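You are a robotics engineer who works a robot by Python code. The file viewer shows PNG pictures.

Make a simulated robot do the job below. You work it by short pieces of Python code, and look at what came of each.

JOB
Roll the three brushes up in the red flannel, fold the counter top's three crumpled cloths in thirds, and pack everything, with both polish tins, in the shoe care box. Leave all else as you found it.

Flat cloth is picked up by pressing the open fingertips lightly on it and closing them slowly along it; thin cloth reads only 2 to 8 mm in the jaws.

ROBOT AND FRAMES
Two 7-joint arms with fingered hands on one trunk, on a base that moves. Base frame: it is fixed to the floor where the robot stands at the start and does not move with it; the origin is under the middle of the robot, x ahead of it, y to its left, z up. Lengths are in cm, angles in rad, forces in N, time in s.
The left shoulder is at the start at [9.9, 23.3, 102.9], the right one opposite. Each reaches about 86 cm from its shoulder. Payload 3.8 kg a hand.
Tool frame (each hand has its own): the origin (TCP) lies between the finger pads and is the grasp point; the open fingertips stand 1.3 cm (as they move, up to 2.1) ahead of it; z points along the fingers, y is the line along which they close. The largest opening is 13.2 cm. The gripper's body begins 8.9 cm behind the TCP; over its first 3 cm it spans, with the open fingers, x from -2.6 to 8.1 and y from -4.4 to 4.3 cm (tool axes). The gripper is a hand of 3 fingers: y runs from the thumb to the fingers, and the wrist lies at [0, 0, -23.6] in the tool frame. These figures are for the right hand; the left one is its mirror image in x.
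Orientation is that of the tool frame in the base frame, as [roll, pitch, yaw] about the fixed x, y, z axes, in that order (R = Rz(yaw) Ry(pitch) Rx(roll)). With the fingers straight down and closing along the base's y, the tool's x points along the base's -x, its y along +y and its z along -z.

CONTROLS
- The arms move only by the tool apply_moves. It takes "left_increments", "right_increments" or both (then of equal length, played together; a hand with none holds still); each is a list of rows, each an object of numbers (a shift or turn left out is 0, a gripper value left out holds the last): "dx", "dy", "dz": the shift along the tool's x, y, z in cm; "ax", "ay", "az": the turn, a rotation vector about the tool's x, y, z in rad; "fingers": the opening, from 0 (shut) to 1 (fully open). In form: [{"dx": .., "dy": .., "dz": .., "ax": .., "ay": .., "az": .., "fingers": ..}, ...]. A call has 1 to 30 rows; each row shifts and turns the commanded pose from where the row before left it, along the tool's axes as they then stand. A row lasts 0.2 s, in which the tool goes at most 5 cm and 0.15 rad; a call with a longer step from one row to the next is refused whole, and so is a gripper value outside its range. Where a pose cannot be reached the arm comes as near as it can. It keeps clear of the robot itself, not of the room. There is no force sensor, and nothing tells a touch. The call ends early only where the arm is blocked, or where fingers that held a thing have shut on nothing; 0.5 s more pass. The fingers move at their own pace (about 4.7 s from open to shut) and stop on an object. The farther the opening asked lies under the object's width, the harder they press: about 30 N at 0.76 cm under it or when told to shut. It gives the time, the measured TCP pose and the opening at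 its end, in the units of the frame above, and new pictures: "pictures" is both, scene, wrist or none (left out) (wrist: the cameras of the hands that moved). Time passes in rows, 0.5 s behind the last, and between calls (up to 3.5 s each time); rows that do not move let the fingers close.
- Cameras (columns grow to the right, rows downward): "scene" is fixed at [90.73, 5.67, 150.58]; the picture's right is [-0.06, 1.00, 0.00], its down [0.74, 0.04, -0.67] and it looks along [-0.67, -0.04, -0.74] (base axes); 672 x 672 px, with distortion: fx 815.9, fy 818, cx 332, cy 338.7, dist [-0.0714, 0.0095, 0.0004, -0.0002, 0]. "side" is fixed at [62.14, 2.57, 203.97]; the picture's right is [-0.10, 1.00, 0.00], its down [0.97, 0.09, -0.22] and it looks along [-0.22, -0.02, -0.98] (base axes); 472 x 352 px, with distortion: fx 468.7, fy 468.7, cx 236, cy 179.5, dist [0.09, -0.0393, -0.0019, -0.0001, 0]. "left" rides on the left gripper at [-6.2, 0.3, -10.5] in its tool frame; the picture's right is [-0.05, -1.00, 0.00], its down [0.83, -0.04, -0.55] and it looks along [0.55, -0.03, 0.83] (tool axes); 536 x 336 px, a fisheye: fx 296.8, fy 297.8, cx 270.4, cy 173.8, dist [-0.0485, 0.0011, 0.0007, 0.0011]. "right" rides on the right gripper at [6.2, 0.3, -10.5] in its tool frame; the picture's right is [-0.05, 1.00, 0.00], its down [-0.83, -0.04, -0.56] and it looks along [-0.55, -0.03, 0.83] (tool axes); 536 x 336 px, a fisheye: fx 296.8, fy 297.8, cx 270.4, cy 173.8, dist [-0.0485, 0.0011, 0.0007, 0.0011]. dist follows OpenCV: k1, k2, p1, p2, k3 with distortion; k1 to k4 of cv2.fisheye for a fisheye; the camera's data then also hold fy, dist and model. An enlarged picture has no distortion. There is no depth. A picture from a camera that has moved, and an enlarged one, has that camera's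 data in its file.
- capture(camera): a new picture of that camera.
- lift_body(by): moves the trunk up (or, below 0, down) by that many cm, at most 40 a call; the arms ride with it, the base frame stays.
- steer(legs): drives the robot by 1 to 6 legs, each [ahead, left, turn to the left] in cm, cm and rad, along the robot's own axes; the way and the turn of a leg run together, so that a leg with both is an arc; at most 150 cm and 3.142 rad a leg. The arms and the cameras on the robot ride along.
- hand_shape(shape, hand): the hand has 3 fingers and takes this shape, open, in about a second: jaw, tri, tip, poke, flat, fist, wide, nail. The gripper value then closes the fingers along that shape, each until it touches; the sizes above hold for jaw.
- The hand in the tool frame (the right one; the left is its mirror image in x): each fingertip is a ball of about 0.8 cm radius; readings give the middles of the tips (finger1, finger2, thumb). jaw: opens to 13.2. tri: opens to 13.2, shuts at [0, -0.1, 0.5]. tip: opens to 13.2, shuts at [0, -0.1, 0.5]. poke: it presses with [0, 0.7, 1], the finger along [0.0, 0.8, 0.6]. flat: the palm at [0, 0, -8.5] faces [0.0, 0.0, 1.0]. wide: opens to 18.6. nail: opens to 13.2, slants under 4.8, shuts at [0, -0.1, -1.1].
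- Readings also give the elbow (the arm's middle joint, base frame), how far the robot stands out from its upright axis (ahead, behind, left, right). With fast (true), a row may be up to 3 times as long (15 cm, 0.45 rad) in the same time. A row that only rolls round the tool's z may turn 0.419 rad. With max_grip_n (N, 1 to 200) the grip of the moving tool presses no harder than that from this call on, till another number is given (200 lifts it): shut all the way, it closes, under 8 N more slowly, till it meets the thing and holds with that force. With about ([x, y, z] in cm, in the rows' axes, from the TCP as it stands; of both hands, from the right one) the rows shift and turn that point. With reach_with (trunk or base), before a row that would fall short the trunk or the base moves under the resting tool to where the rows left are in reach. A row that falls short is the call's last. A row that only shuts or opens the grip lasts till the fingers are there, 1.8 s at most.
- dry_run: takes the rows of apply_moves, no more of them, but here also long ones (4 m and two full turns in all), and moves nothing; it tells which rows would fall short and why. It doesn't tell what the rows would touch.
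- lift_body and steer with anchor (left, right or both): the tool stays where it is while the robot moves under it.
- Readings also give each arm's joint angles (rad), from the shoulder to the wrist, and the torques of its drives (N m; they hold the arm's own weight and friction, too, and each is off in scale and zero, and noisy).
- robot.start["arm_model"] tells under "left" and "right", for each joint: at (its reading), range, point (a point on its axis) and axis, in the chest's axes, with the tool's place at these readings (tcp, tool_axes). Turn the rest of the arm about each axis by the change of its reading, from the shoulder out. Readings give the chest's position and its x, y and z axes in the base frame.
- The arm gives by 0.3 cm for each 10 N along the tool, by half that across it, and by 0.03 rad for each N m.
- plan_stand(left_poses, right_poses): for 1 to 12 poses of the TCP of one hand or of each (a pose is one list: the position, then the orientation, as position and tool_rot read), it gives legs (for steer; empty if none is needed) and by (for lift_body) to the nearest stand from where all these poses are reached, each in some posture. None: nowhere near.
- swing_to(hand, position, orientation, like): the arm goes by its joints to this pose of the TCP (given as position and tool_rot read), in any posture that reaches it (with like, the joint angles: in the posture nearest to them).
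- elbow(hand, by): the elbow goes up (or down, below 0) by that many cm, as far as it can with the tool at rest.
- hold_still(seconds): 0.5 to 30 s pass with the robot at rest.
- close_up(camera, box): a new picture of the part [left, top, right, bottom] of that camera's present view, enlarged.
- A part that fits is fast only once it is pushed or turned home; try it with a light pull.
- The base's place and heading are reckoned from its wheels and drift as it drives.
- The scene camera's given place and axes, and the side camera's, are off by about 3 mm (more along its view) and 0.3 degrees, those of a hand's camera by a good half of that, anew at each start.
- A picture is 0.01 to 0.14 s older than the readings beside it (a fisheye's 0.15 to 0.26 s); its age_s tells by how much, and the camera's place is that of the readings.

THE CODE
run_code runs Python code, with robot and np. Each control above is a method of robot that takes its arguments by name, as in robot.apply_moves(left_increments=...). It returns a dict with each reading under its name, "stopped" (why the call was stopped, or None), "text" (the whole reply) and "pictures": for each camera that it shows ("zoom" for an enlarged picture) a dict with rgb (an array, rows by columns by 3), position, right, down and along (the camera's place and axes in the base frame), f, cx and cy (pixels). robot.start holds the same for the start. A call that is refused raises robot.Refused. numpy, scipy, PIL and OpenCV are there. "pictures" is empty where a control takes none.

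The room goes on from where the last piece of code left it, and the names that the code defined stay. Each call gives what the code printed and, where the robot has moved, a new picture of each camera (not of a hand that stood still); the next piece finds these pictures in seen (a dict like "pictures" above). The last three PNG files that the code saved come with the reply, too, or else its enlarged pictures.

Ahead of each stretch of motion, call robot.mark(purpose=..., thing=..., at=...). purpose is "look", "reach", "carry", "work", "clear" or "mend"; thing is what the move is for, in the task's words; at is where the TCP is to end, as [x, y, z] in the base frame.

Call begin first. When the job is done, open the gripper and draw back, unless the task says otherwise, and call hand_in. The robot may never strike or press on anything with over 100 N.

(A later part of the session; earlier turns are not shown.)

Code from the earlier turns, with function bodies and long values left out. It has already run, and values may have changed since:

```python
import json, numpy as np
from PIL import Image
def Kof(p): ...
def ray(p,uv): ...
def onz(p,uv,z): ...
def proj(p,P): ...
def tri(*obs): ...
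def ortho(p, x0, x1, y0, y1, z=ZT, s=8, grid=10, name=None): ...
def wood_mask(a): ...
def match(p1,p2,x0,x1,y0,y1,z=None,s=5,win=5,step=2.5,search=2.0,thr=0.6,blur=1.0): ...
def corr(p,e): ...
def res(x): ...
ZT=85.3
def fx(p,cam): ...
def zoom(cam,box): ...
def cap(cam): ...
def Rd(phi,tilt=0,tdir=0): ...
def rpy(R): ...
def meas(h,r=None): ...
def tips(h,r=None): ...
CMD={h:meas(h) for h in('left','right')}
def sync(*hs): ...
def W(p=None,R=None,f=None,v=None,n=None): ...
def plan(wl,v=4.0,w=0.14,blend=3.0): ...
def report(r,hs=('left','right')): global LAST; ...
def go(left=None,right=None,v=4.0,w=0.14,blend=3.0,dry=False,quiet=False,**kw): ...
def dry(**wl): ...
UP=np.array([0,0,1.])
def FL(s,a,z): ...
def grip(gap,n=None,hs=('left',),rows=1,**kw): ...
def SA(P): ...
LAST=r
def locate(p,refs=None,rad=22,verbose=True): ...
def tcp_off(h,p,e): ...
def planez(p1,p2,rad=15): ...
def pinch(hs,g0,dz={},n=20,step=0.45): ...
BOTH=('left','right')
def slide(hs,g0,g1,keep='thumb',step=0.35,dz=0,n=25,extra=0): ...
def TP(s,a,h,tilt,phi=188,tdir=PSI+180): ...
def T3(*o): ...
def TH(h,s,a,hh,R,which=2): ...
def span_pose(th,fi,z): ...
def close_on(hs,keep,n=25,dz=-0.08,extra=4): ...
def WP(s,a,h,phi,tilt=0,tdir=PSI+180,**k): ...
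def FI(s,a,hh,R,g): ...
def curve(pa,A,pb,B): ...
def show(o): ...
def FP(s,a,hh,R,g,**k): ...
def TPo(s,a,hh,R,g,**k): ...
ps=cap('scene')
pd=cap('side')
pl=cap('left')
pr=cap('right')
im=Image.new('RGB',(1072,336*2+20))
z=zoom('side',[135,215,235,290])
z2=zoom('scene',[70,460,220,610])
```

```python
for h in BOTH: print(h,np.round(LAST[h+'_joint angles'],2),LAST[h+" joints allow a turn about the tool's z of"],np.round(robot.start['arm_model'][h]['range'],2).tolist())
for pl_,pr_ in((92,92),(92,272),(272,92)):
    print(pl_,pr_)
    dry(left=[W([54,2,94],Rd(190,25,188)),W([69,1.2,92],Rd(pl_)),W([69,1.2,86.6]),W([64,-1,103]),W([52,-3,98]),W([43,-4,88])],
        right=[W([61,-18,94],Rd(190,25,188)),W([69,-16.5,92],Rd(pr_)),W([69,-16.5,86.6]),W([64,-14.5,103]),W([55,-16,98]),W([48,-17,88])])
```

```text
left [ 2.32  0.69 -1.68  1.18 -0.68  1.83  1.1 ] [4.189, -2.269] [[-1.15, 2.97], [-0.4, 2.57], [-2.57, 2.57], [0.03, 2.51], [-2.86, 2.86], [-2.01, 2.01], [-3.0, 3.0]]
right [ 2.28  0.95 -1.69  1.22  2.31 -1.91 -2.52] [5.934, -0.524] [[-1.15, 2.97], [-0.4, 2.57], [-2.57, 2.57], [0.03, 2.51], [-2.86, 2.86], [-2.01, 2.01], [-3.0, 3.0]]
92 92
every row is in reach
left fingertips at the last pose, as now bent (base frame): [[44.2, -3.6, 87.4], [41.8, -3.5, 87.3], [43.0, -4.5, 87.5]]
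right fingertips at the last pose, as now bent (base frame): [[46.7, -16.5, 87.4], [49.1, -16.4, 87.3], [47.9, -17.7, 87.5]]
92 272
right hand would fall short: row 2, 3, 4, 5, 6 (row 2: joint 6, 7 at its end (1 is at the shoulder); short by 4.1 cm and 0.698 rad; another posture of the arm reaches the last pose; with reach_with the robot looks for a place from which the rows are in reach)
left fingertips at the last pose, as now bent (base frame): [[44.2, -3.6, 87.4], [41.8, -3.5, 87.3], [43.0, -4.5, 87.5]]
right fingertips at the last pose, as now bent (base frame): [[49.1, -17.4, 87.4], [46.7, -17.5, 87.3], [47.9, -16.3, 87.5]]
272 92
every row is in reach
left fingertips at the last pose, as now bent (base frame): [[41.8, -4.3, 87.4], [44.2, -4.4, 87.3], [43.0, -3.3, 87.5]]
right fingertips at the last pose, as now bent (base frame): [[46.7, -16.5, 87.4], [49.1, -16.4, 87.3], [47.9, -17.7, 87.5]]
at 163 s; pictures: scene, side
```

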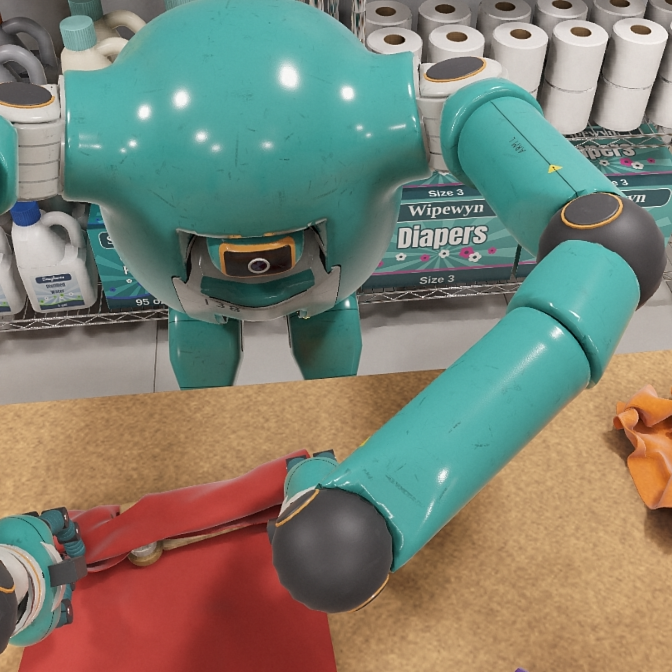

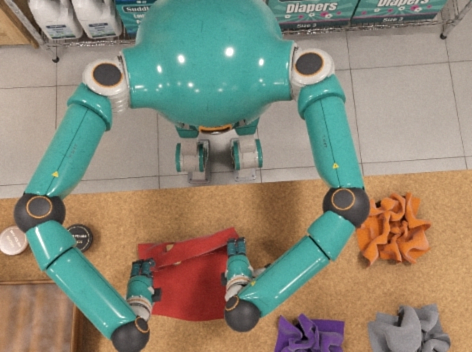

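```python
robot.mark(purpose='clear',thing='red flannel',at=[55,2.5,92])
L=[];Rr=[]
for h,lst in(('left',L),('right',Rr)):
    p,R=CMD[h]
    lst+= [W(p-0.8*R[:,1],R,f=1.5,n=3),W(p-0.8*R[:,1],R,n=1),W(p-0.8*R[:,1]-4.5*R[:,2]+0.5*UP,R,v=1.5)]
go(left=L,right=Rr,blend=0,max_grip_n=12)
robot.mark(purpose='reach',thing='red flannel',at=[69,1.2,92])
go(left=[W([63,2.5,94.5],Rd(230,15,188),f=4.8),W([68.5,1.2,92],Rd(272))],
   right=[W([66,-17.5,94.5],Rd(145,15,188),f=4.8),W([68.8,-16.5,92],Rd(92))])
pd=cap('side');ortho(pd,40,78,-30,15,s=16,grid=5,name='a.png')
```

```text
left p [56.18  2.7  91.81] err [-0.03  0.05 -0.05] rot err [0.002 0.006 0.001] gap 1.58 tipz [6.43 6.19 4.35] q [ 2.35  0.59 -1.67  0.91 -0.69  1.99  1.01]
right p [ 62.86 -18.02  92.09] err [-0.13  0.11  0.06] rot err [-0.003  0.001  0.006] gap 1.67 tipz [6.42 6.57 4.64] q [ 2.38  0.84 -1.81  0.95  2.38 -2.01 -2.67]
left p [68.56  1.33 91.88] err [ 0.06  0.13 -0.12] rot err [0.001 0.    0.004] gap 4.84 tipz [5.3  5.25 5.34] q [ 2.58  0.55 -1.96  0.95 -0.87  1.46  2.24]
right p [ 68.62 -16.32  91.97] err [-0.18  0.18 -0.03] rot err [-0.002 -0.001 -0.   ] gap 4.84 tipz [5.39 5.39 5.49] q [ 2.63  1.   -2.01  1.39  2.16 -1.4  -0.72]
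at 168 s; pictures: scene, right, left, side, a.png
```

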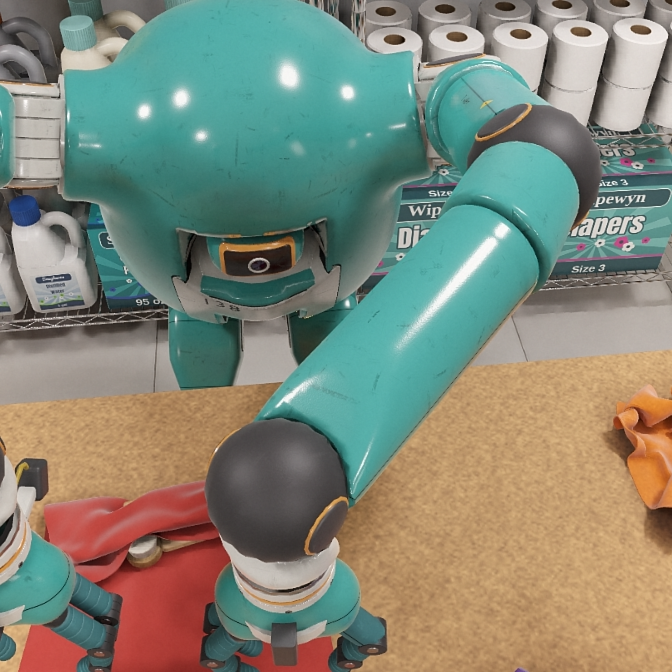

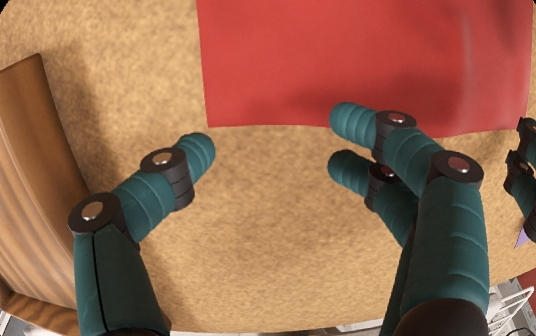

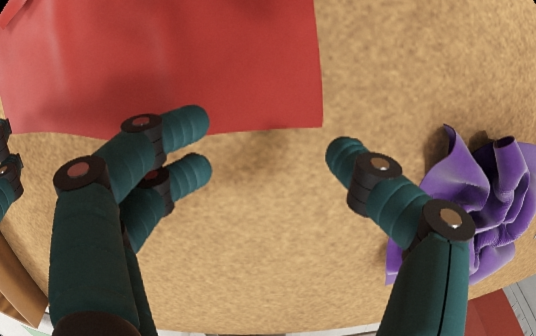

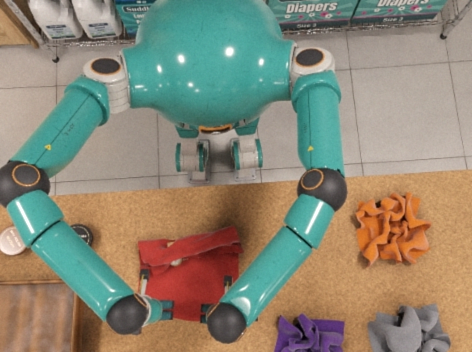

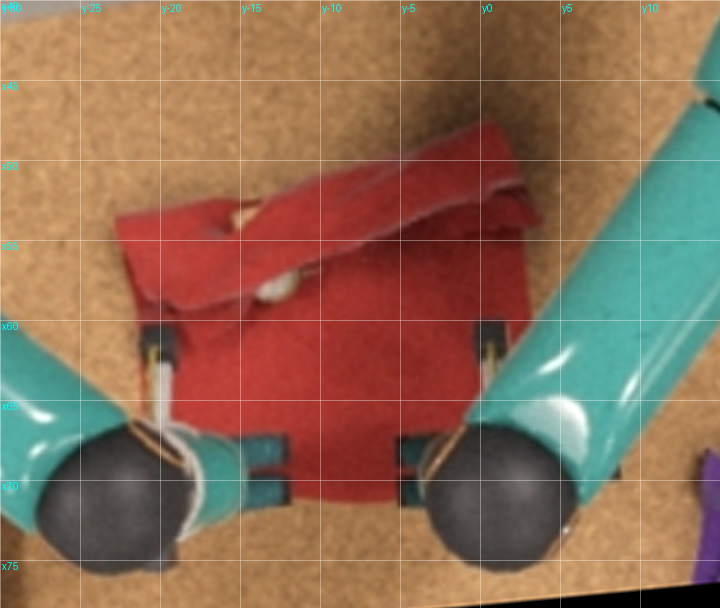

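```python
pr=seen['right'];pl=seen['left']
for uv in((208,127),(270,125),(328,125),(450,136),(197,10)): print('r',uv,np.round(onz(pr,uv,ZT+.15),2))
for uv in((322,127),(270,130),(215,132),(100,138),(316,10)): print('l',uv,np.round(onz(pl,uv,ZT+.15),2))
z=zoom('side',[125,215,255,312]);z2=zoom('scene',[30,440,250,660])
```

```text
r (208, 127) [ 70.1  -20.4   85.45]
r (270, 125) [ 70.08 -16.43  85.45]
r (328, 125) [ 70.08 -12.74  85.45]
r (450, 136) [70.59 -3.13 85.45]
r (197, 10) [ 62.6  -20.43  85.45]
l (322, 127) [69.88  4.67 85.45]
l (270, 130) [70.42  1.43 85.45]
l (215, 132) [70.85 -2.06 85.45]
l (100, 138) [ 71.75 -10.84  85.45]
l (316, 10) [62.67  3.27 85.45]
at 168 s; pictures: 356_zoom.png, 357_zoom.png
```

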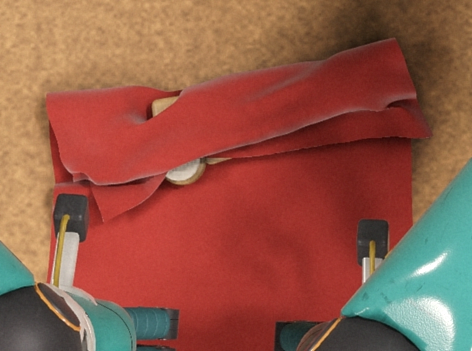

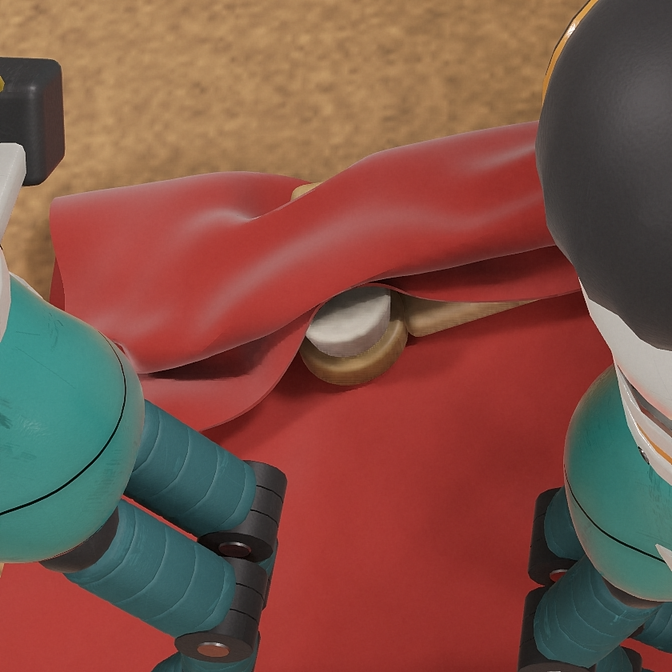

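```python
robot.mark(purpose='reach',thing='red flannel',at=[68.6,0.2,86.6])
cl,Rl=span_pose([68.25,3.45,0],[68.9,-3.05,0],86.6)
cr,Rr_=span_pose([68.4,-19.35,0],[68.4,-12.8,0],86.4)
r=go(left=[W(cl+1.5*UP,Rl),W(cl,Rl,v=0.7)],right=[W(cr+1.5*UP,Rr_),W(cr,Rr_,v=0.7)],v=2.5,blend=0,pictures='none')
```

```text
left p [68.58  0.26 86.91] err [0.   0.06 0.31] rot err [-0.002 -0.     0.001] gap 4.87 tipz [0.34 0.29 0.36] q [ 2.52  0.52 -1.98  0.99 -0.88  1.36  2.34]
right p [ 68.25 -15.9   86.59] err [-0.15  0.18  0.19] rot err [ 0.002 -0.005  0.002] gap 4.84 tipz [-0.1   0.02  0.09] q [ 2.56  1.   -2.04  1.46  2.12 -1.27 -0.64]
at 169 s; pictures: scene, right, left, side
```

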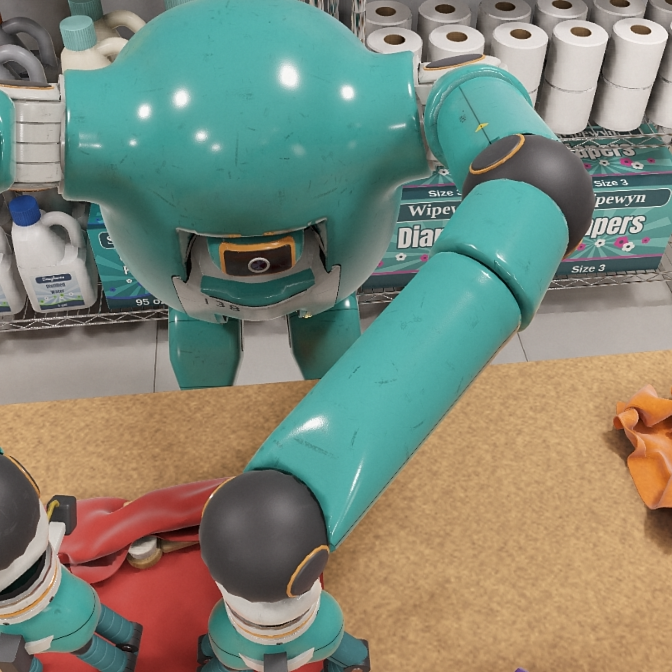

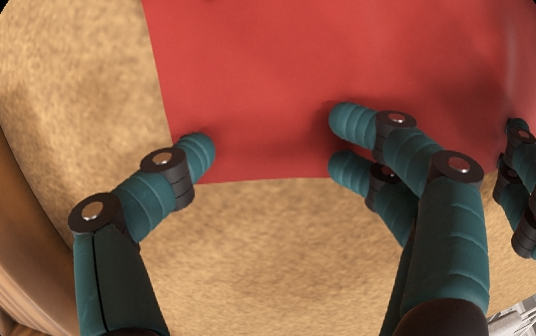

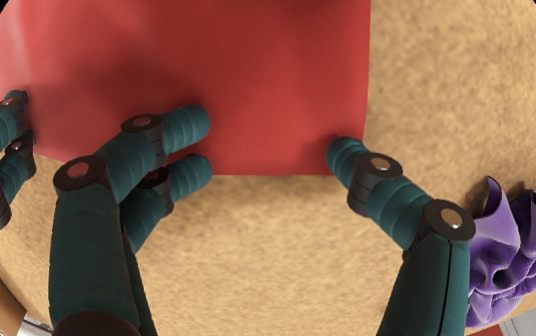

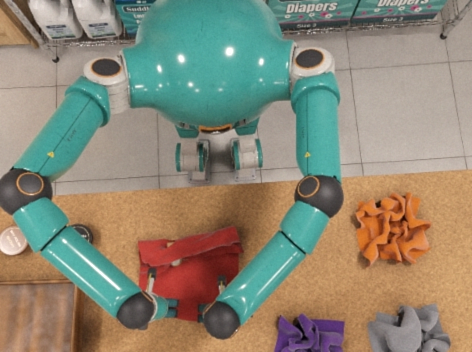

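```python
robot.mark(purpose='work',thing='red flannel',at=[68.8,-2.6,86.6])
r=close_on(BOTH,{'left':'fingers','right':'fingers'},n=25)
```

```text
left p [68.86 -2.47 86.68] err [0.   0.15 0.16] rot err [0.007 0.003 0.003] gap 0.62 tipz [0.29 0.36 0.34] q [ 2.51  0.43 -1.96  0.89 -0.88  1.4   2.35]
right p [ 68.19 -13.01  86.46] err [-0.21  0.25  0.14] rot err [ 0.001 -0.002  0.006] gap 0.5 tipz [0.06 0.03 0.27] q [ 2.55  0.92 -2.    1.41  2.13 -1.28 -0.61]
left [[-1.21, -0.41, 0.3], [1.16, -0.24, 0.22], [0.12, -1.65, 0.25]]
right [[1.2, -0.13, 0.3], [-1.19, -0.06, 0.33], [-0.05, -1.25, 0.09]]
at 173 s; pictures: scene, right, left, side
```

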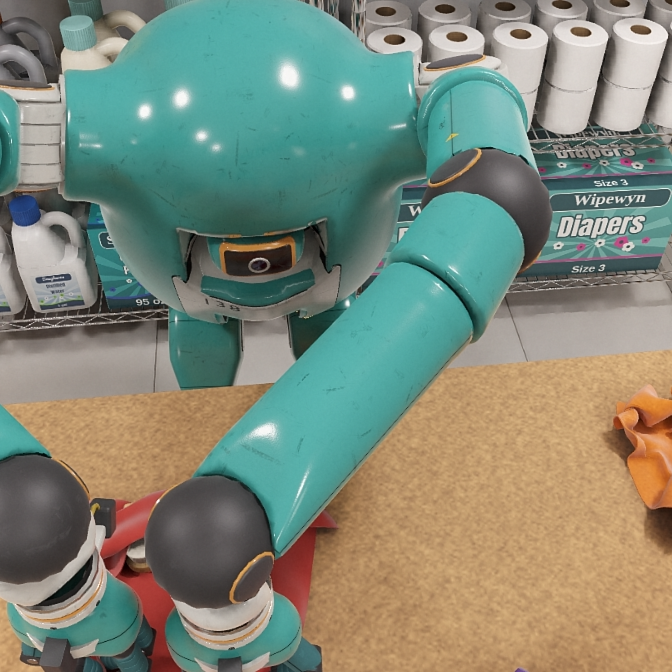

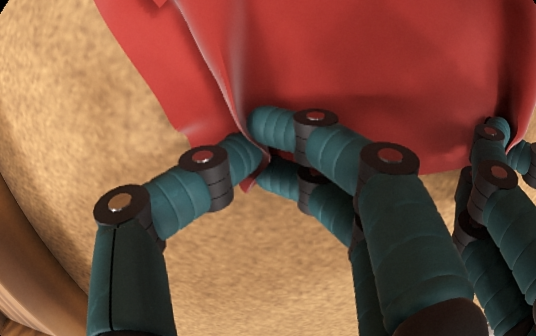

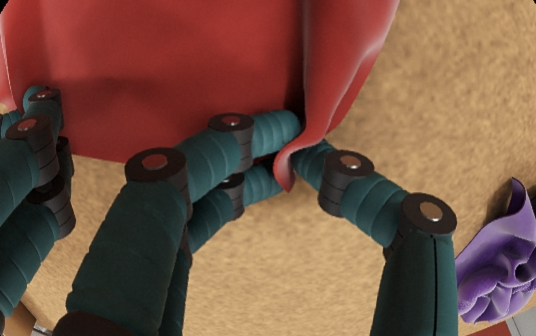

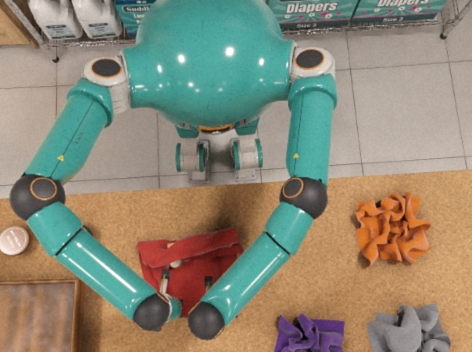

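```python
robot.mark(purpose='work',thing='red flannel',at=[58,-3.2,ZT+14.5])
L=[W([67.8,-2.7,ZT+5.5],Rd(277,4,277)),W([64,-2.9,ZT+10.5],Rd(279,8,279)),W([58,-3.2,ZT+14.5],Rd(281,8,281))]
Rr=[W([67.4,-13.1,ZT+5],Rd(92,4,92)),W([64.5,-13.1,ZT+9],Rd(96,8,96)),W([60,-13.1,ZT+11.8],Rd(100,8,100))]
dry(left=L,right=Rr)
r=go(left=L,right=Rr,v=1.8,pictures='none')
for h in BOTH: print(r[h+'_fingertips'])
z=zoom('scene',[30,380,330,672])
```

```text
every row is in reach
left fingertips at the last pose, as now bent (base frame): [[56.8, -3.0, 99.4], [59.2, -2.7, 99.5], [57.7, -1.5, 99.3]]
right fingertips at the last pose, as now bent (base frame): [[58.7, -13.3, 96.7], [61.0, -12.8, 96.8], [60.1, -14.2, 96.8]]
left p [58.03 -3.15 99.7 ] err [ 0.03  0.05 -0.1 ] rot err [ 0.003  0.006 -0.003] gap 0.5 tipz [13.25 13.34 13.32] q [ 2.83  0.76 -1.91  1.44 -0.74  1.34  2.66]
right p [ 59.79 -12.97  97.1 ] err [-0.21  0.13  0.  ] rot err [-0.002  0.002  0.005] gap 0.25 tipz [10.57 10.65 10.59] q [ 2.66  1.16 -1.77  1.69  2.18 -1.43 -0.61]
[[-1.21, -0.41, 0.3], [1.17, -0.41, 0.2], [0.02, -1.42, 0.09]]
[[1.23, -0.36, 0.39], [-1.16, -0.16, 0.33], [0.02, -1.4, 0.22]]
at 176 s; pictures: scene, right, left, side, 364_zoom.png
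```

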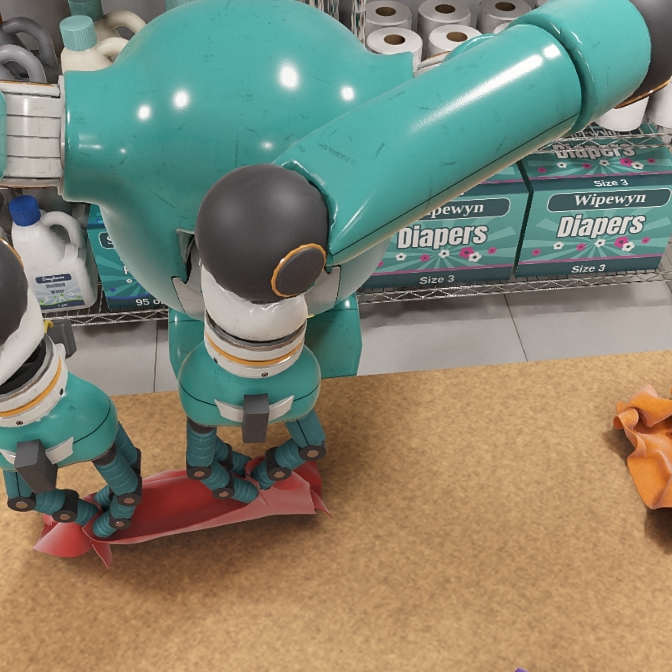

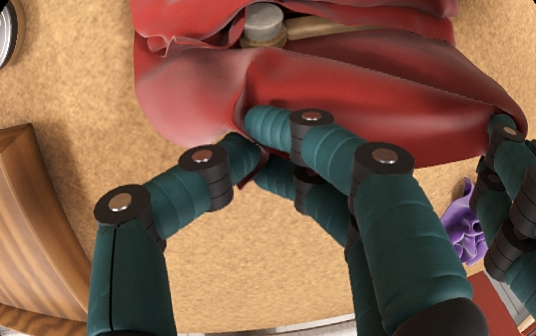

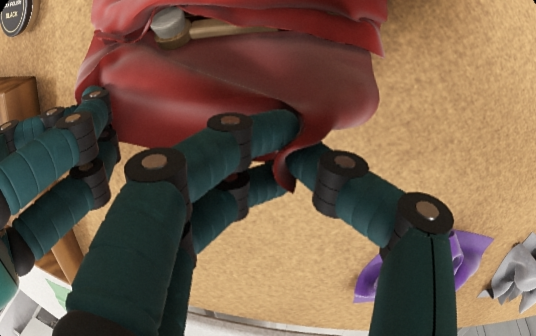

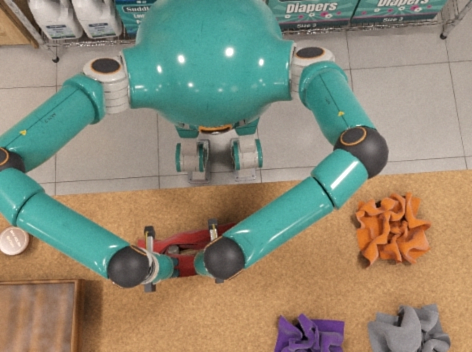

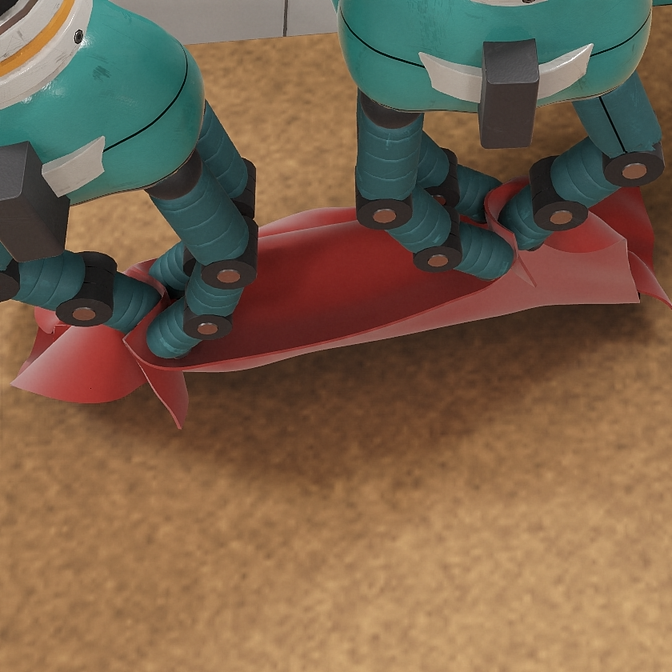

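```python
pr=seen['right'];pl=seen['left']
print(tri((pr,(264,15)),(pl,(169,20))))
print(onz(pr,(290,28),ZT+1),onz(pl,(195,30),ZT+1),onz(pl,(258,27),ZT+1),onz(pr,(350,24),ZT+1))
a=zoom('right',[110,0,480,200]);b=zoom('left',[60,0,410,200])
```

```text
(array([ 54.6 , -13.05,  90.  ]), [0.32, 0.32])
[ 55.10572787 -10.70143614  86.3       ] [ 56.01111693 -12.15972745  86.3       ] [54.69215979 -6.94187028 86.3       ] [53.95786984 -6.21296561 86.3       ]
at 177 s; pictures: 366_zoom.png, 367_zoom.png
```

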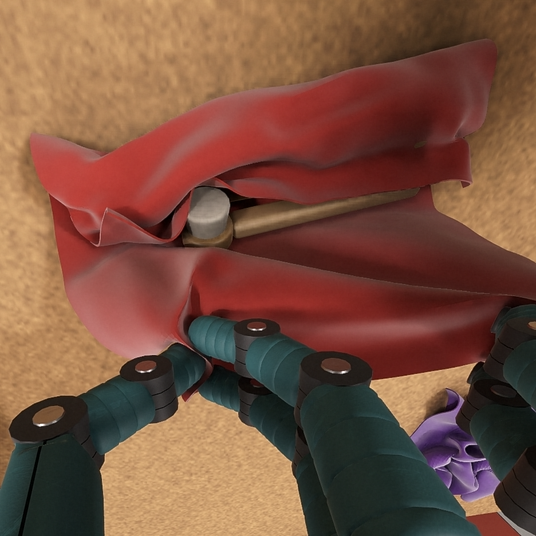

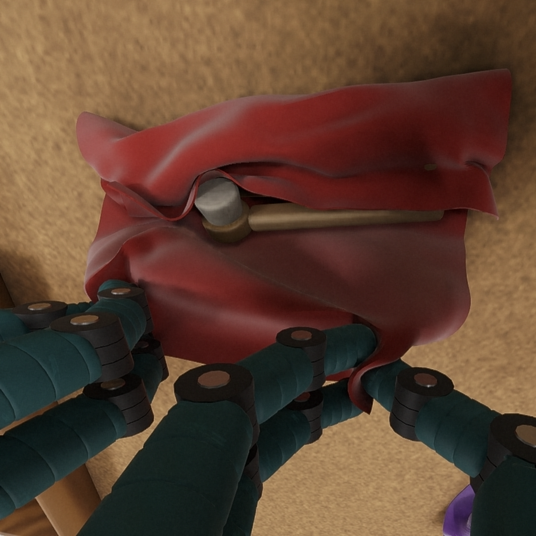

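```python
robot.mark(purpose='work',thing='red flannel',at=[44,-9.4,ZT+2.4])
def oR(phi,t=8): return Rd(phi,t,phi)
L=[W([52.5,-5.2,ZT+15.3],oR(287)),W([46.5,-7.5,ZT+11.5],oR(295)),W([43.6,-9.0,ZT+6],oR(302)),W([44,-9.1,ZT+2.5],oR(303))]
Rr=[W([55.5,-14.8,ZT+12.6],oR(107)),W([51,-16.7,ZT+9.3],oR(115)),W([49.3,-17.7,ZT+5.5],oR(122)),W([49.7,-17.8,ZT+2.7],oR(123))]
d=dry(left=L,right=Rr)
if 'every row is in reach' in d['text']:
    r=go(left=L,right=Rr,v=1.6,pictures='none')
    for h in BOTH: print(r[h+'_fingertips'])
    z=zoom('scene',[30,380,330,672])
```

```text
left hand would fall short: row 2, 3, 4 (row 2: joint 1, 7 at its end (1 is at the shoulder); short by 4.9 cm and 0.087 rad; another posture of the arm reaches the last pose; with reach_with the robot looks for a place from which the rows are in reach)
left fingertips at the last pose, as now bent (base frame): [[42.8, -9.4, 87.4], [44.8, -8.1, 87.5], [43.2, -7.8, 87.3]]
right fingertips at the last pose, as now bent (base frame): [[48.7, -18.6, 87.5], [50.6, -17.2, 87.6], [50.3, -18.8, 87.6]]
at 177 s; pictures: scene, side
```

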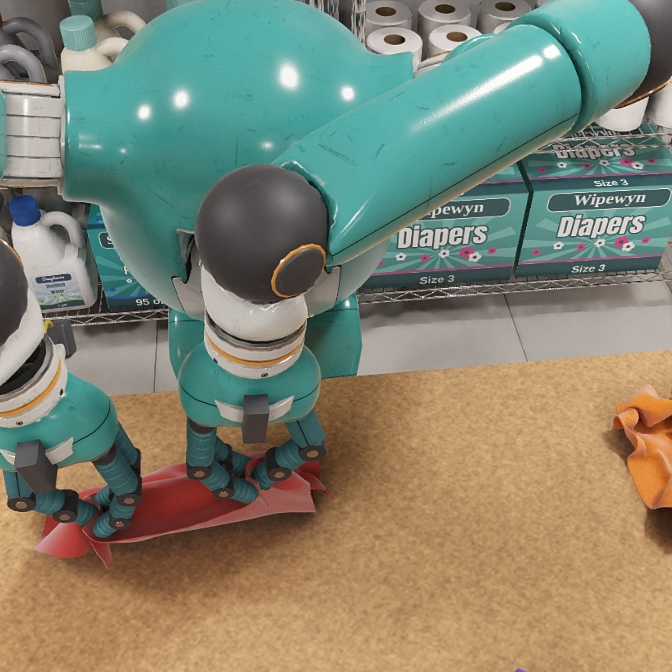

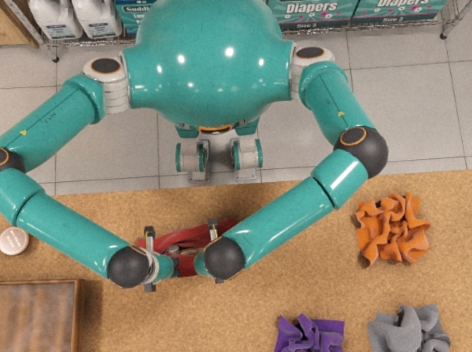

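```python
for ph,t in(((280,278,278,280),8),((276,270,268,270),8),((272,262,258,260),6)):
    L=[W([52.5,-5.2,ZT+15.0],Rd(ph[0],t,275)),W([46.5,-7.5,ZT+11.3],Rd(ph[1],t,275)),W([43.6,-9.0,ZT+6],Rd(ph[2],t,275)),W([44,-9.1,ZT+2.5],Rd(ph[3],t,275))]
    print(ph);d=dry(left=L,right=Rr)
```

```text
(280, 278, 278, 280)
every row is in reach
left fingertips at the last pose, as now bent (base frame): [[42.8, -8.9, 87.4], [45.1, -8.5, 87.5], [43.8, -7.6, 87.3]]
right fingertips at the last pose, as now bent (base frame): [[48.7, -18.6, 87.5], [50.6, -17.2, 87.6], [50.3, -18.8, 87.6]]
(276, 270, 268, 270)
every row is in reach
left fingertips at the last pose, as now bent (base frame): [[42.8, -8.7, 87.4], [45.2, -8.7, 87.5], [44.0, -7.6, 87.3]]
right fingertips at the last pose, as now bent (base frame): [[48.7, -18.6, 87.5], [50.6, -17.2, 87.6], [50.3, -18.8, 87.6]]
(272, 262, 258, 260)
every row is in reach
left fingertips at the last pose, as now bent (base frame): [[42.9, -8.5, 87.4], [45.3, -8.9, 87.5], [44.3, -7.6, 87.4]]
right fingertips at the last pose, as now bent (base frame): [[48.7, -18.6, 87.5], [50.6, -17.2, 87.6], [50.3, -18.8, 87.6]]
at 177 s; pictures: scene, side
```

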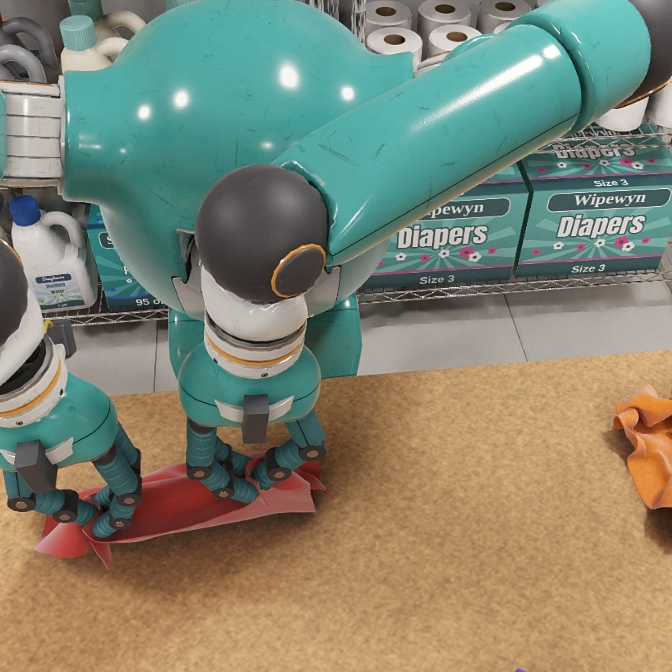

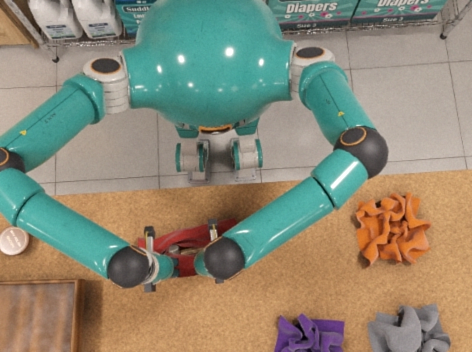

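```python
ph,t=(280,278,278,280),8
L=[W([52.5,-5.2,ZT+15.0],Rd(ph[0],t,275)),W([46.5,-7.5,ZT+11.3],Rd(ph[1],t,275)),W([43.6,-9.0,ZT+6],Rd(ph[2],t,275)),W([44,-9.1,ZT+2.5],Rd(ph[3],t,275))]
Rr=[W([55.5,-14.9,ZT+12.6],oR(105)),W([51,-16.8,ZT+9.3],oR(110)),W([49.3,-17.8,ZT+5.5],oR(114)),W([49.7,-17.9,ZT+2.7],oR(115))]
r=go(left=L,right=Rr,v=1.6,pictures='none')
for h in BOTH: print(r[h+'_fingertips'])
z=zoom('scene',[30,380,330,672])
```

```text
left p [44.2  -9.01 87.7 ] err [ 0.2   0.09 -0.1 ] rot err [-0.004  0.019 -0.006] gap 0.5 tipz [1.28 1.31 1.31] q [ 2.96  0.65 -2.06  2.01 -0.75  0.8   3.  ]
right p [ 49.53 -17.79  87.98] err [-0.17  0.11 -0.02] rot err [-0.004 -0.002  0.005] gap 0.25 tipz [1.44 1.53 1.4 ] q [ 2.52  1.41 -1.73  2.23  2.01 -1.27 -0.62]
[[-1.21, -0.41, 0.3], [1.17, -0.41, 0.2], [0.02, -1.42, 0.09]]
[[1.23, -0.36, 0.39], [-1.16, -0.16, 0.33], [0.0, -1.33, 0.3]]
at 180 s; pictures: scene, right, left, side, 375_zoom.png
```

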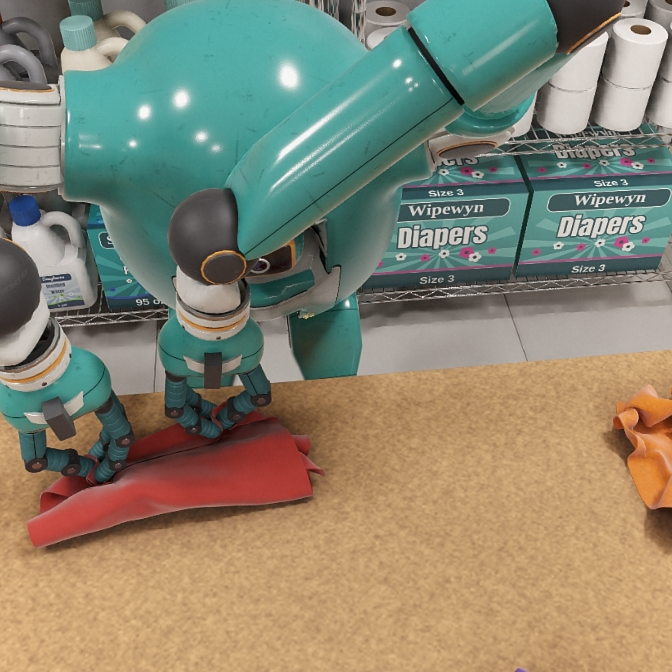

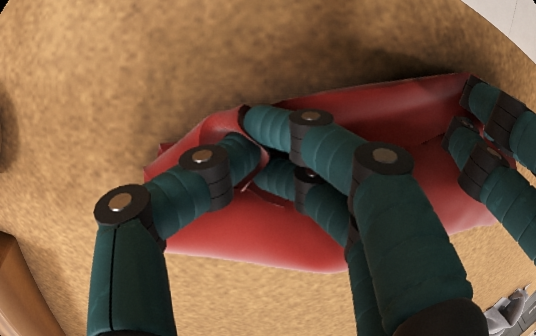

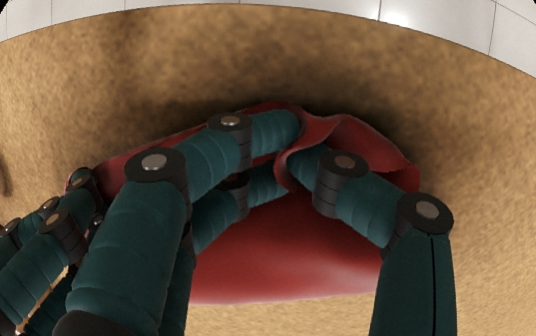

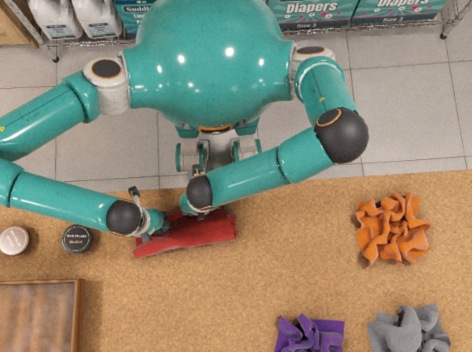

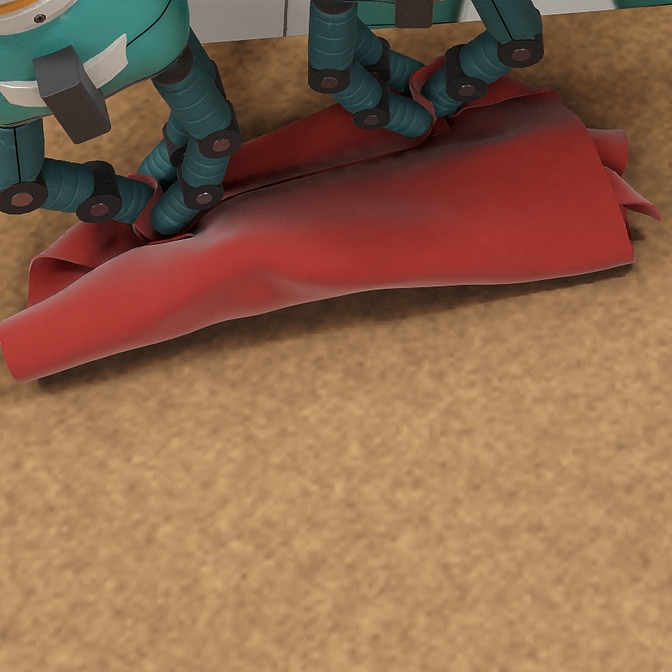

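```python
robot.mark(purpose='clear',thing='red flannel',at=[55,20,103])
L=[];Rr=[]
for h,lst in(('left',L),('right',Rr)):
    p,R=CMD[h]
    lst+= [W(p-0.3*R[:,1],R,f=2.0,n=3),W(p-0.3*R[:,1],R,n=2),W(p-0.3*R[:,1]-5.5*R[:,2],R,v=1.5)]
go(left=L,right=Rr,blend=0)
for h in BOTH: print(LAST[h+'_fingertips'])
z=zoom('scene',[10,340,340,600])
```

```text
left p [44.21 -8.74 87.7 ] err [ 0.33 -0.7  -5.5 ] rot err [-0.004  0.02  -0.008] gap 2.05 tipz [1.46 1.32 0.89] q [ 2.96  0.66 -2.06  2.02 -0.76  0.8   3.  ]
right p [ 49.71 -18.26  89.09] err [-0.44  0.6  -4.31] rot err [-0.004 -0.002  0.005] gap 2.01 tipz [2.64 2.66 2.39] q [ 2.54  1.43 -1.71  2.22  2.04 -1.31 -0.64]
clock: 181.7
left_position: [44.21, -8.74, 87.7]
left_tool_rot: [3.002, 0.032, 0.166]
left_finger_gap: 2.05
left_shape: jaw
left_fingertips: [[-1.17, 1.8, 0.43], [1.21, 1.76, 0.49], [0.02, -1.88, 0.45]]
left_joint angles: [2.962, 0.656, -2.061, 2.019, -0.757, 0.796, 3.0]
left_joint torques: [8.94, 4.41, 1.88, -3.01, 0.1, 0.08, -0.06]
left_elbow: [35.59, 18.3, 127.19]
left hand out of reach, approached as far as the arm can: row 6 (row 6: joint 1, 7 at its end (1 is at the shoulder); short by 1.2 cm and 0.017 rad)
right_position: [49.71, -18.26, 89.09]
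right_tool_rot: [3.006, 0.0, -2.7]
right_finger_gap: 2.01
right_shape: jaw
right_fingertips: [[1.22, 1.82, 0.6], [-1.25, 1.81, 0.58], [0.01, -
Traceback (most recent call last):
  File "code100", line 6, in <module>
    go(left=L,right=Rr,blend=0)
    ~~^^^^^^^^^^^^^^^^^^^^^^^^^
  File "code7", line 77, in go
    if bad: print(r['text'][:700]);raise RuntimeError('stopped')
                                   ^^^^^^^^^^^^^^^^^^^^^^^^^^^^^
RuntimeError: stopped
at 182 s; pictures: scene, right, left, side
```

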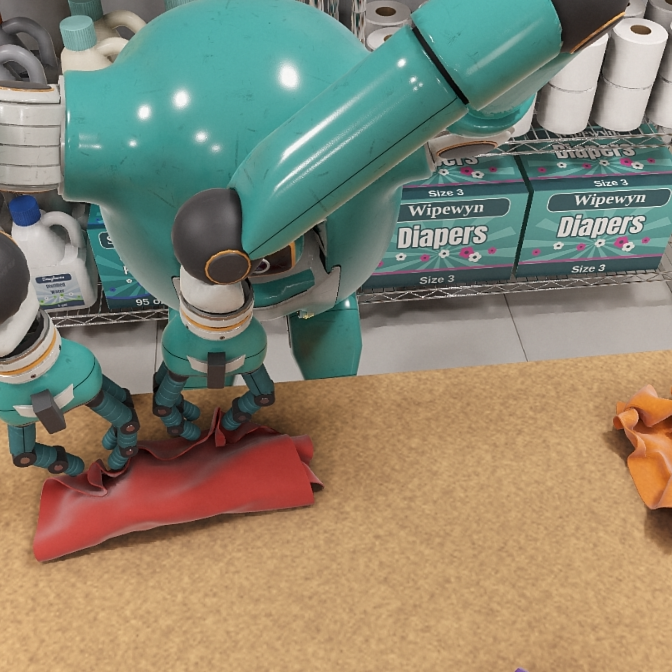

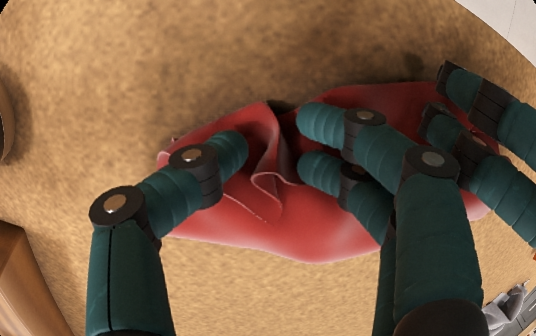

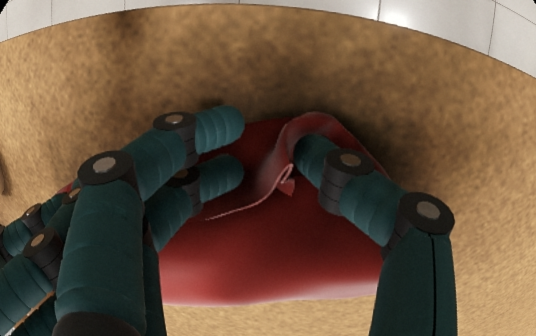

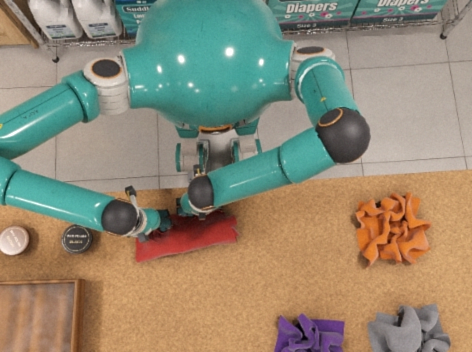

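```python
sync()
L=[W([44.4,-8.5,ZT+6.5],Rd(266,6,275)),W([47,-3,ZT+13],Rd(245)),W([54,18,ZT+17],Rd(200))]
Rr=[W([49.6,-18.6,ZT+8],Rd(115,6,115)),W([50.5,-18,ZT+12],Rd(135)),W([50,-9.5,ZT+13],Rd(197))]
d=dry(left=L,right=Rr)
if 'every row is in reach' in d['text']:
    robot.mark(purpose='clear',thing='red flannel',at=[54,18,ZT+17])
    L[0]['v']=1.8;Rr[2]['f']=9
    go(left=L,right=Rr,v=4)
    z=zoom('scene',[10,340,340,600]);z2=zoom('side',[125,190,255,287])
```

```text
every row is in reach
left fingertips at the last pose, as now bent (base frame): [[51.8, 18.5, 101.9], [52.6, 16.3, 101.9], [55.7, 18.7, 102.0]]
right fingertips at the last pose, as now bent (base frame): [[48.7, -11.2, 97.8], [48.0, -8.9, 97.7], [51.9, -8.9, 97.9]]
left p [ 53.92  18.09 102.34] err [-0.08  0.09  0.04] rot err [-0.004 -0.002 -0.002] gap 2.05 tipz [15.8  15.75 15.79] q [ 2.58  1.28 -1.5   1.67 -1.08  1.78  1.18]
right p [50.04 -9.5  98.33] err [0.04 0.   0.03] rot err [-0.    -0.002  0.003] gap 8.77 tipz [11.63 11.76 11.82] q [ 2.53  1.05 -1.38  1.92  2.09 -1.65 -1.85]
at 185 s; pictures: scene, right, left, side, 381_zoom.png, 382_zoom.png
```

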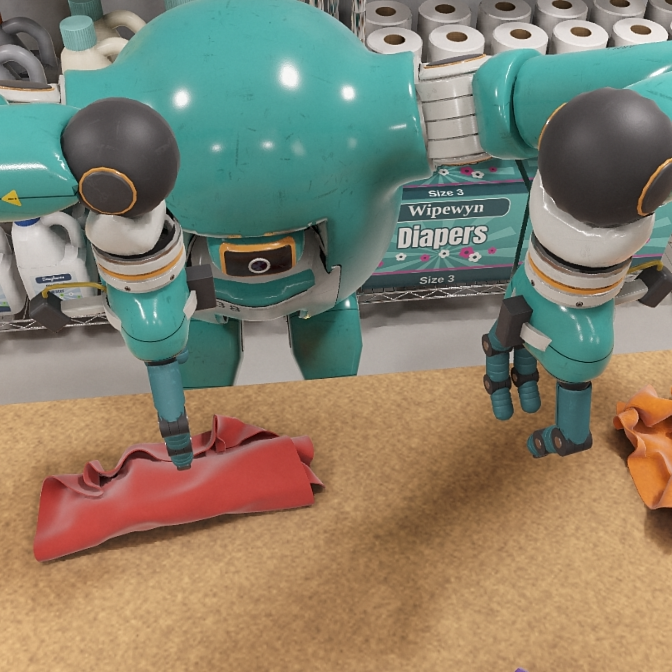

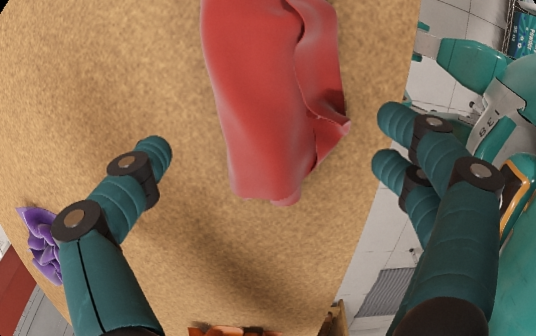

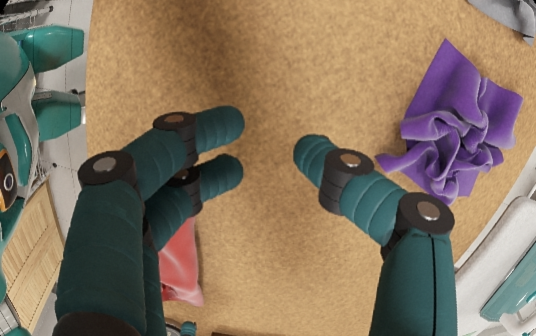

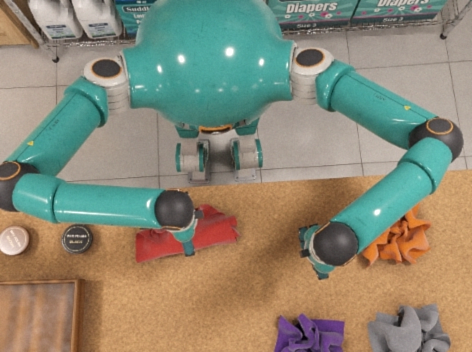

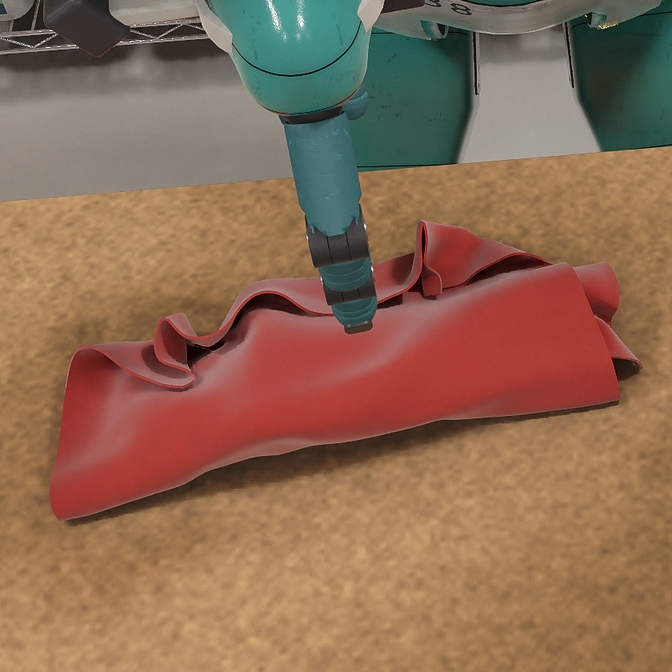

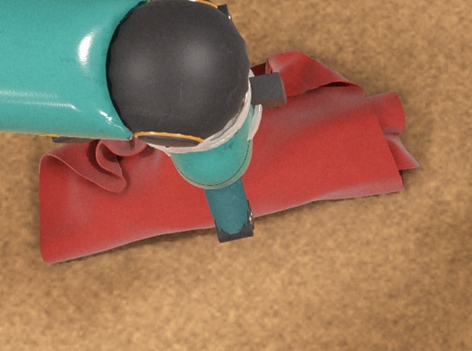

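```python
zs=zoom('scene',[20,330,340,650]);zr=zoom('right',[170,0,390,220]);zd=zoom('side',[125,190,255,287])
```

```text
at 185 s; pictures: 384_zoom.png, 385_zoom.png, 386_zoom.png
```

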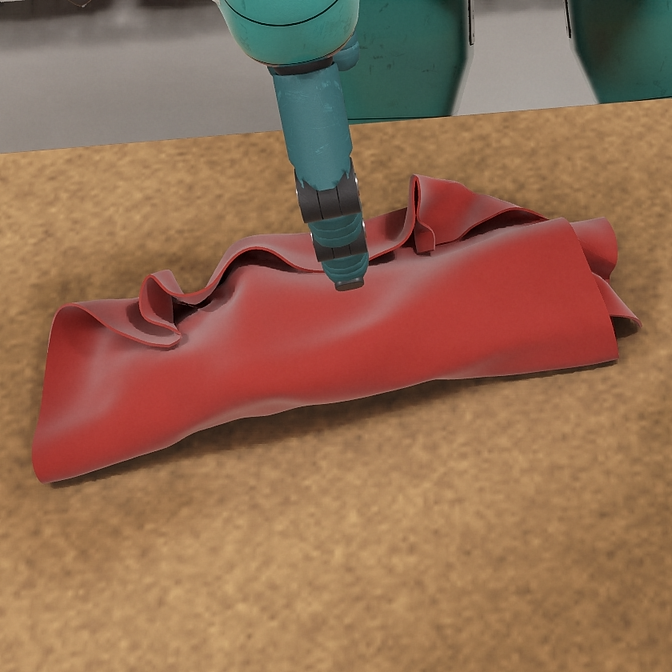

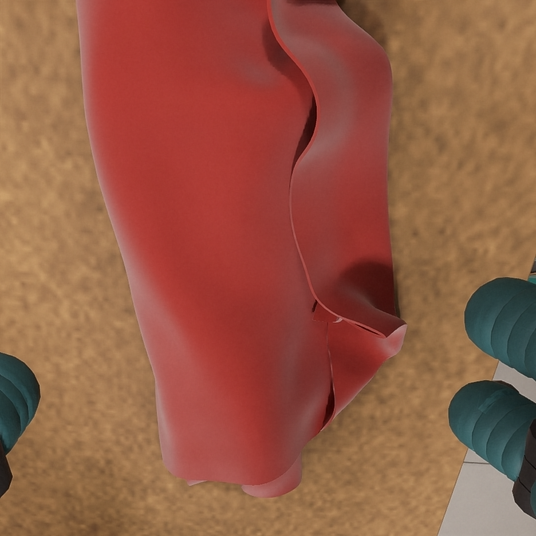

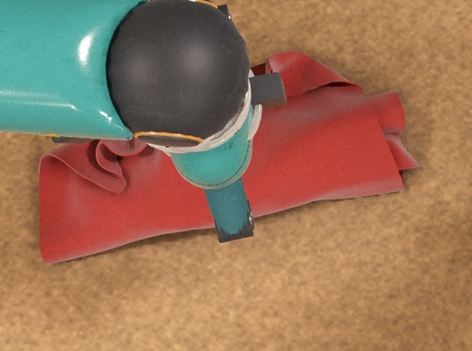

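```python
print('pleat top',tri((zs,(415,178)),(zr,(388,335)),(zd,(270,55))))
# cuff's free edge: intersect scene rays with the wrist curve
Cr=[(268,0),(272,25),(290,52),(310,85),(316,120),(308,150),(294,170),(291,210),(298,255),(312,295),(335,317),(385,337)]
Cs=[(215,280),(232,256),(250,248),(275,255),(300,268),(320,270),(370,256),(400,245),(412,228)]
import numpy as np
Cr2=np.array([np.interp(np.linspace(0,len(Cr)-1,200),range(len(Cr)),np.array(Cr)[:,k]) for k in(0,1)]).T
for uv in Cs:
    best=min(((tri((zs,uv),(zr,tuple(c)))) for c in Cr2),key=lambda t:t[1][0]);print(uv,best[0]-[0,0,ZT],best[1])
for uv in((78,0),(88,120),(115,220),(150,350),(165,470)): print('far',np.round(onz(zr,uv,ZT+1.2),1))
for uv in((390,60),(388,160),(397,300)): print('nearfold',np.round(onz(zr,uv,ZT+.7),1))
for uv in((50,484),(180,444),(300,405),(440,381),(617,361)): print('farS',np.round(onz(zs,uv,ZT+.4),1))
for uv in((42,262),(130,243),(280,210),(402,192),(400,95),(40,155)): print('side',np.round(onz(zd,uv,ZT+1.2),1))
```

```text
pleat top (array([43.75, -8.01, 87.88]), [0.24, 0.18, 0.12])
(215, 280) [ 50.48 -15.97   3.16] [0.01, 0.01]
(232, 256) [ 49.61 -15.28   3.81] [0.01, 0.01]
(250, 248) [ 49.08 -14.62   3.7 ] [0.01, 0.01]
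(275, 255) [ 48.71 -13.75   2.69] [0.01, 0.01]
(300, 268) [ 48.79 -12.71   1.87] [0.0, 0.0]
(320, 270) [ 48.71 -11.86   1.65] [0.01, 0.01]
(370, 256) [47.85 -9.73  1.65] [0.02, 0.02]
(400, 245) [46.98 -8.51  1.37] [0.02, 0.02]
(412, 228) [46.25 -8.02  1.74] [0.01, 0.01]
far [ 56.7 -15.4  86.5]
far [ 56.  -12.2  86.5]
far [54.7 -9.1 86.5]
far [52.6 -4.2 86.5]
far [50.9  1.9 86.5]
nearfold [ 46.7 -16.3  86. ]
nearfold [ 45.6 -13.5  86. ]
nearfold [43.2 -8.7 86. ]
farS [ 59.1 -21.5  85.7]
farS [ 57.  -16.5  85.7]
farS [ 54.9 -11.7  85.7]
farS [53.4 -5.8 85.7]
farS [51.9  1.9 85.7]
side [ 59.  -22.   86.5]
side [ 57.2 -16.2  86.5]
side [54.  -6.3 86.5]
side [52.   1.9 86.5]
side [45.4  1.2 86.5]
side [ 51.8 -23.1  86.5]
at 185 s; pictures: none, as the robot has not moved
```

```python
robot.mark(purpose='work',thing='red flannel',at=[49.5,-8.9,86.7])
R=Rd(198);y=R[:,1]
fi=np.array([46.85,-9.8,0]);g0=7.5
c=fi-y*(g0/2+.85);c[2]=86.65
r=go(right=[W(c+4*UP,R,f=g0,v=3,n=3),W(c+1*UP,R,v=1.5),W(c,R,v=0.5)],blend=0,max_grip_n=25,pictures='none')
print(r['right_fingertips'])
zr=zoom('right',[170,0,480,240])
```

```text
right p [51.35 -8.33 86.79] err [0.13 0.05 0.14] rot err [ 0.    -0.002 -0.005] gap 7.44 tipz [0.02 0.16 0.29] q [ 2.35  1.   -1.49  2.01  1.87 -1.45 -1.81]
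[[1.23, 4.51, 0.66], [-1.2, 4.48, 0.52], [-0.06, -4.69, 0.41]]
at 187 s; pictures: scene, right, side, 388_zoom.png
```

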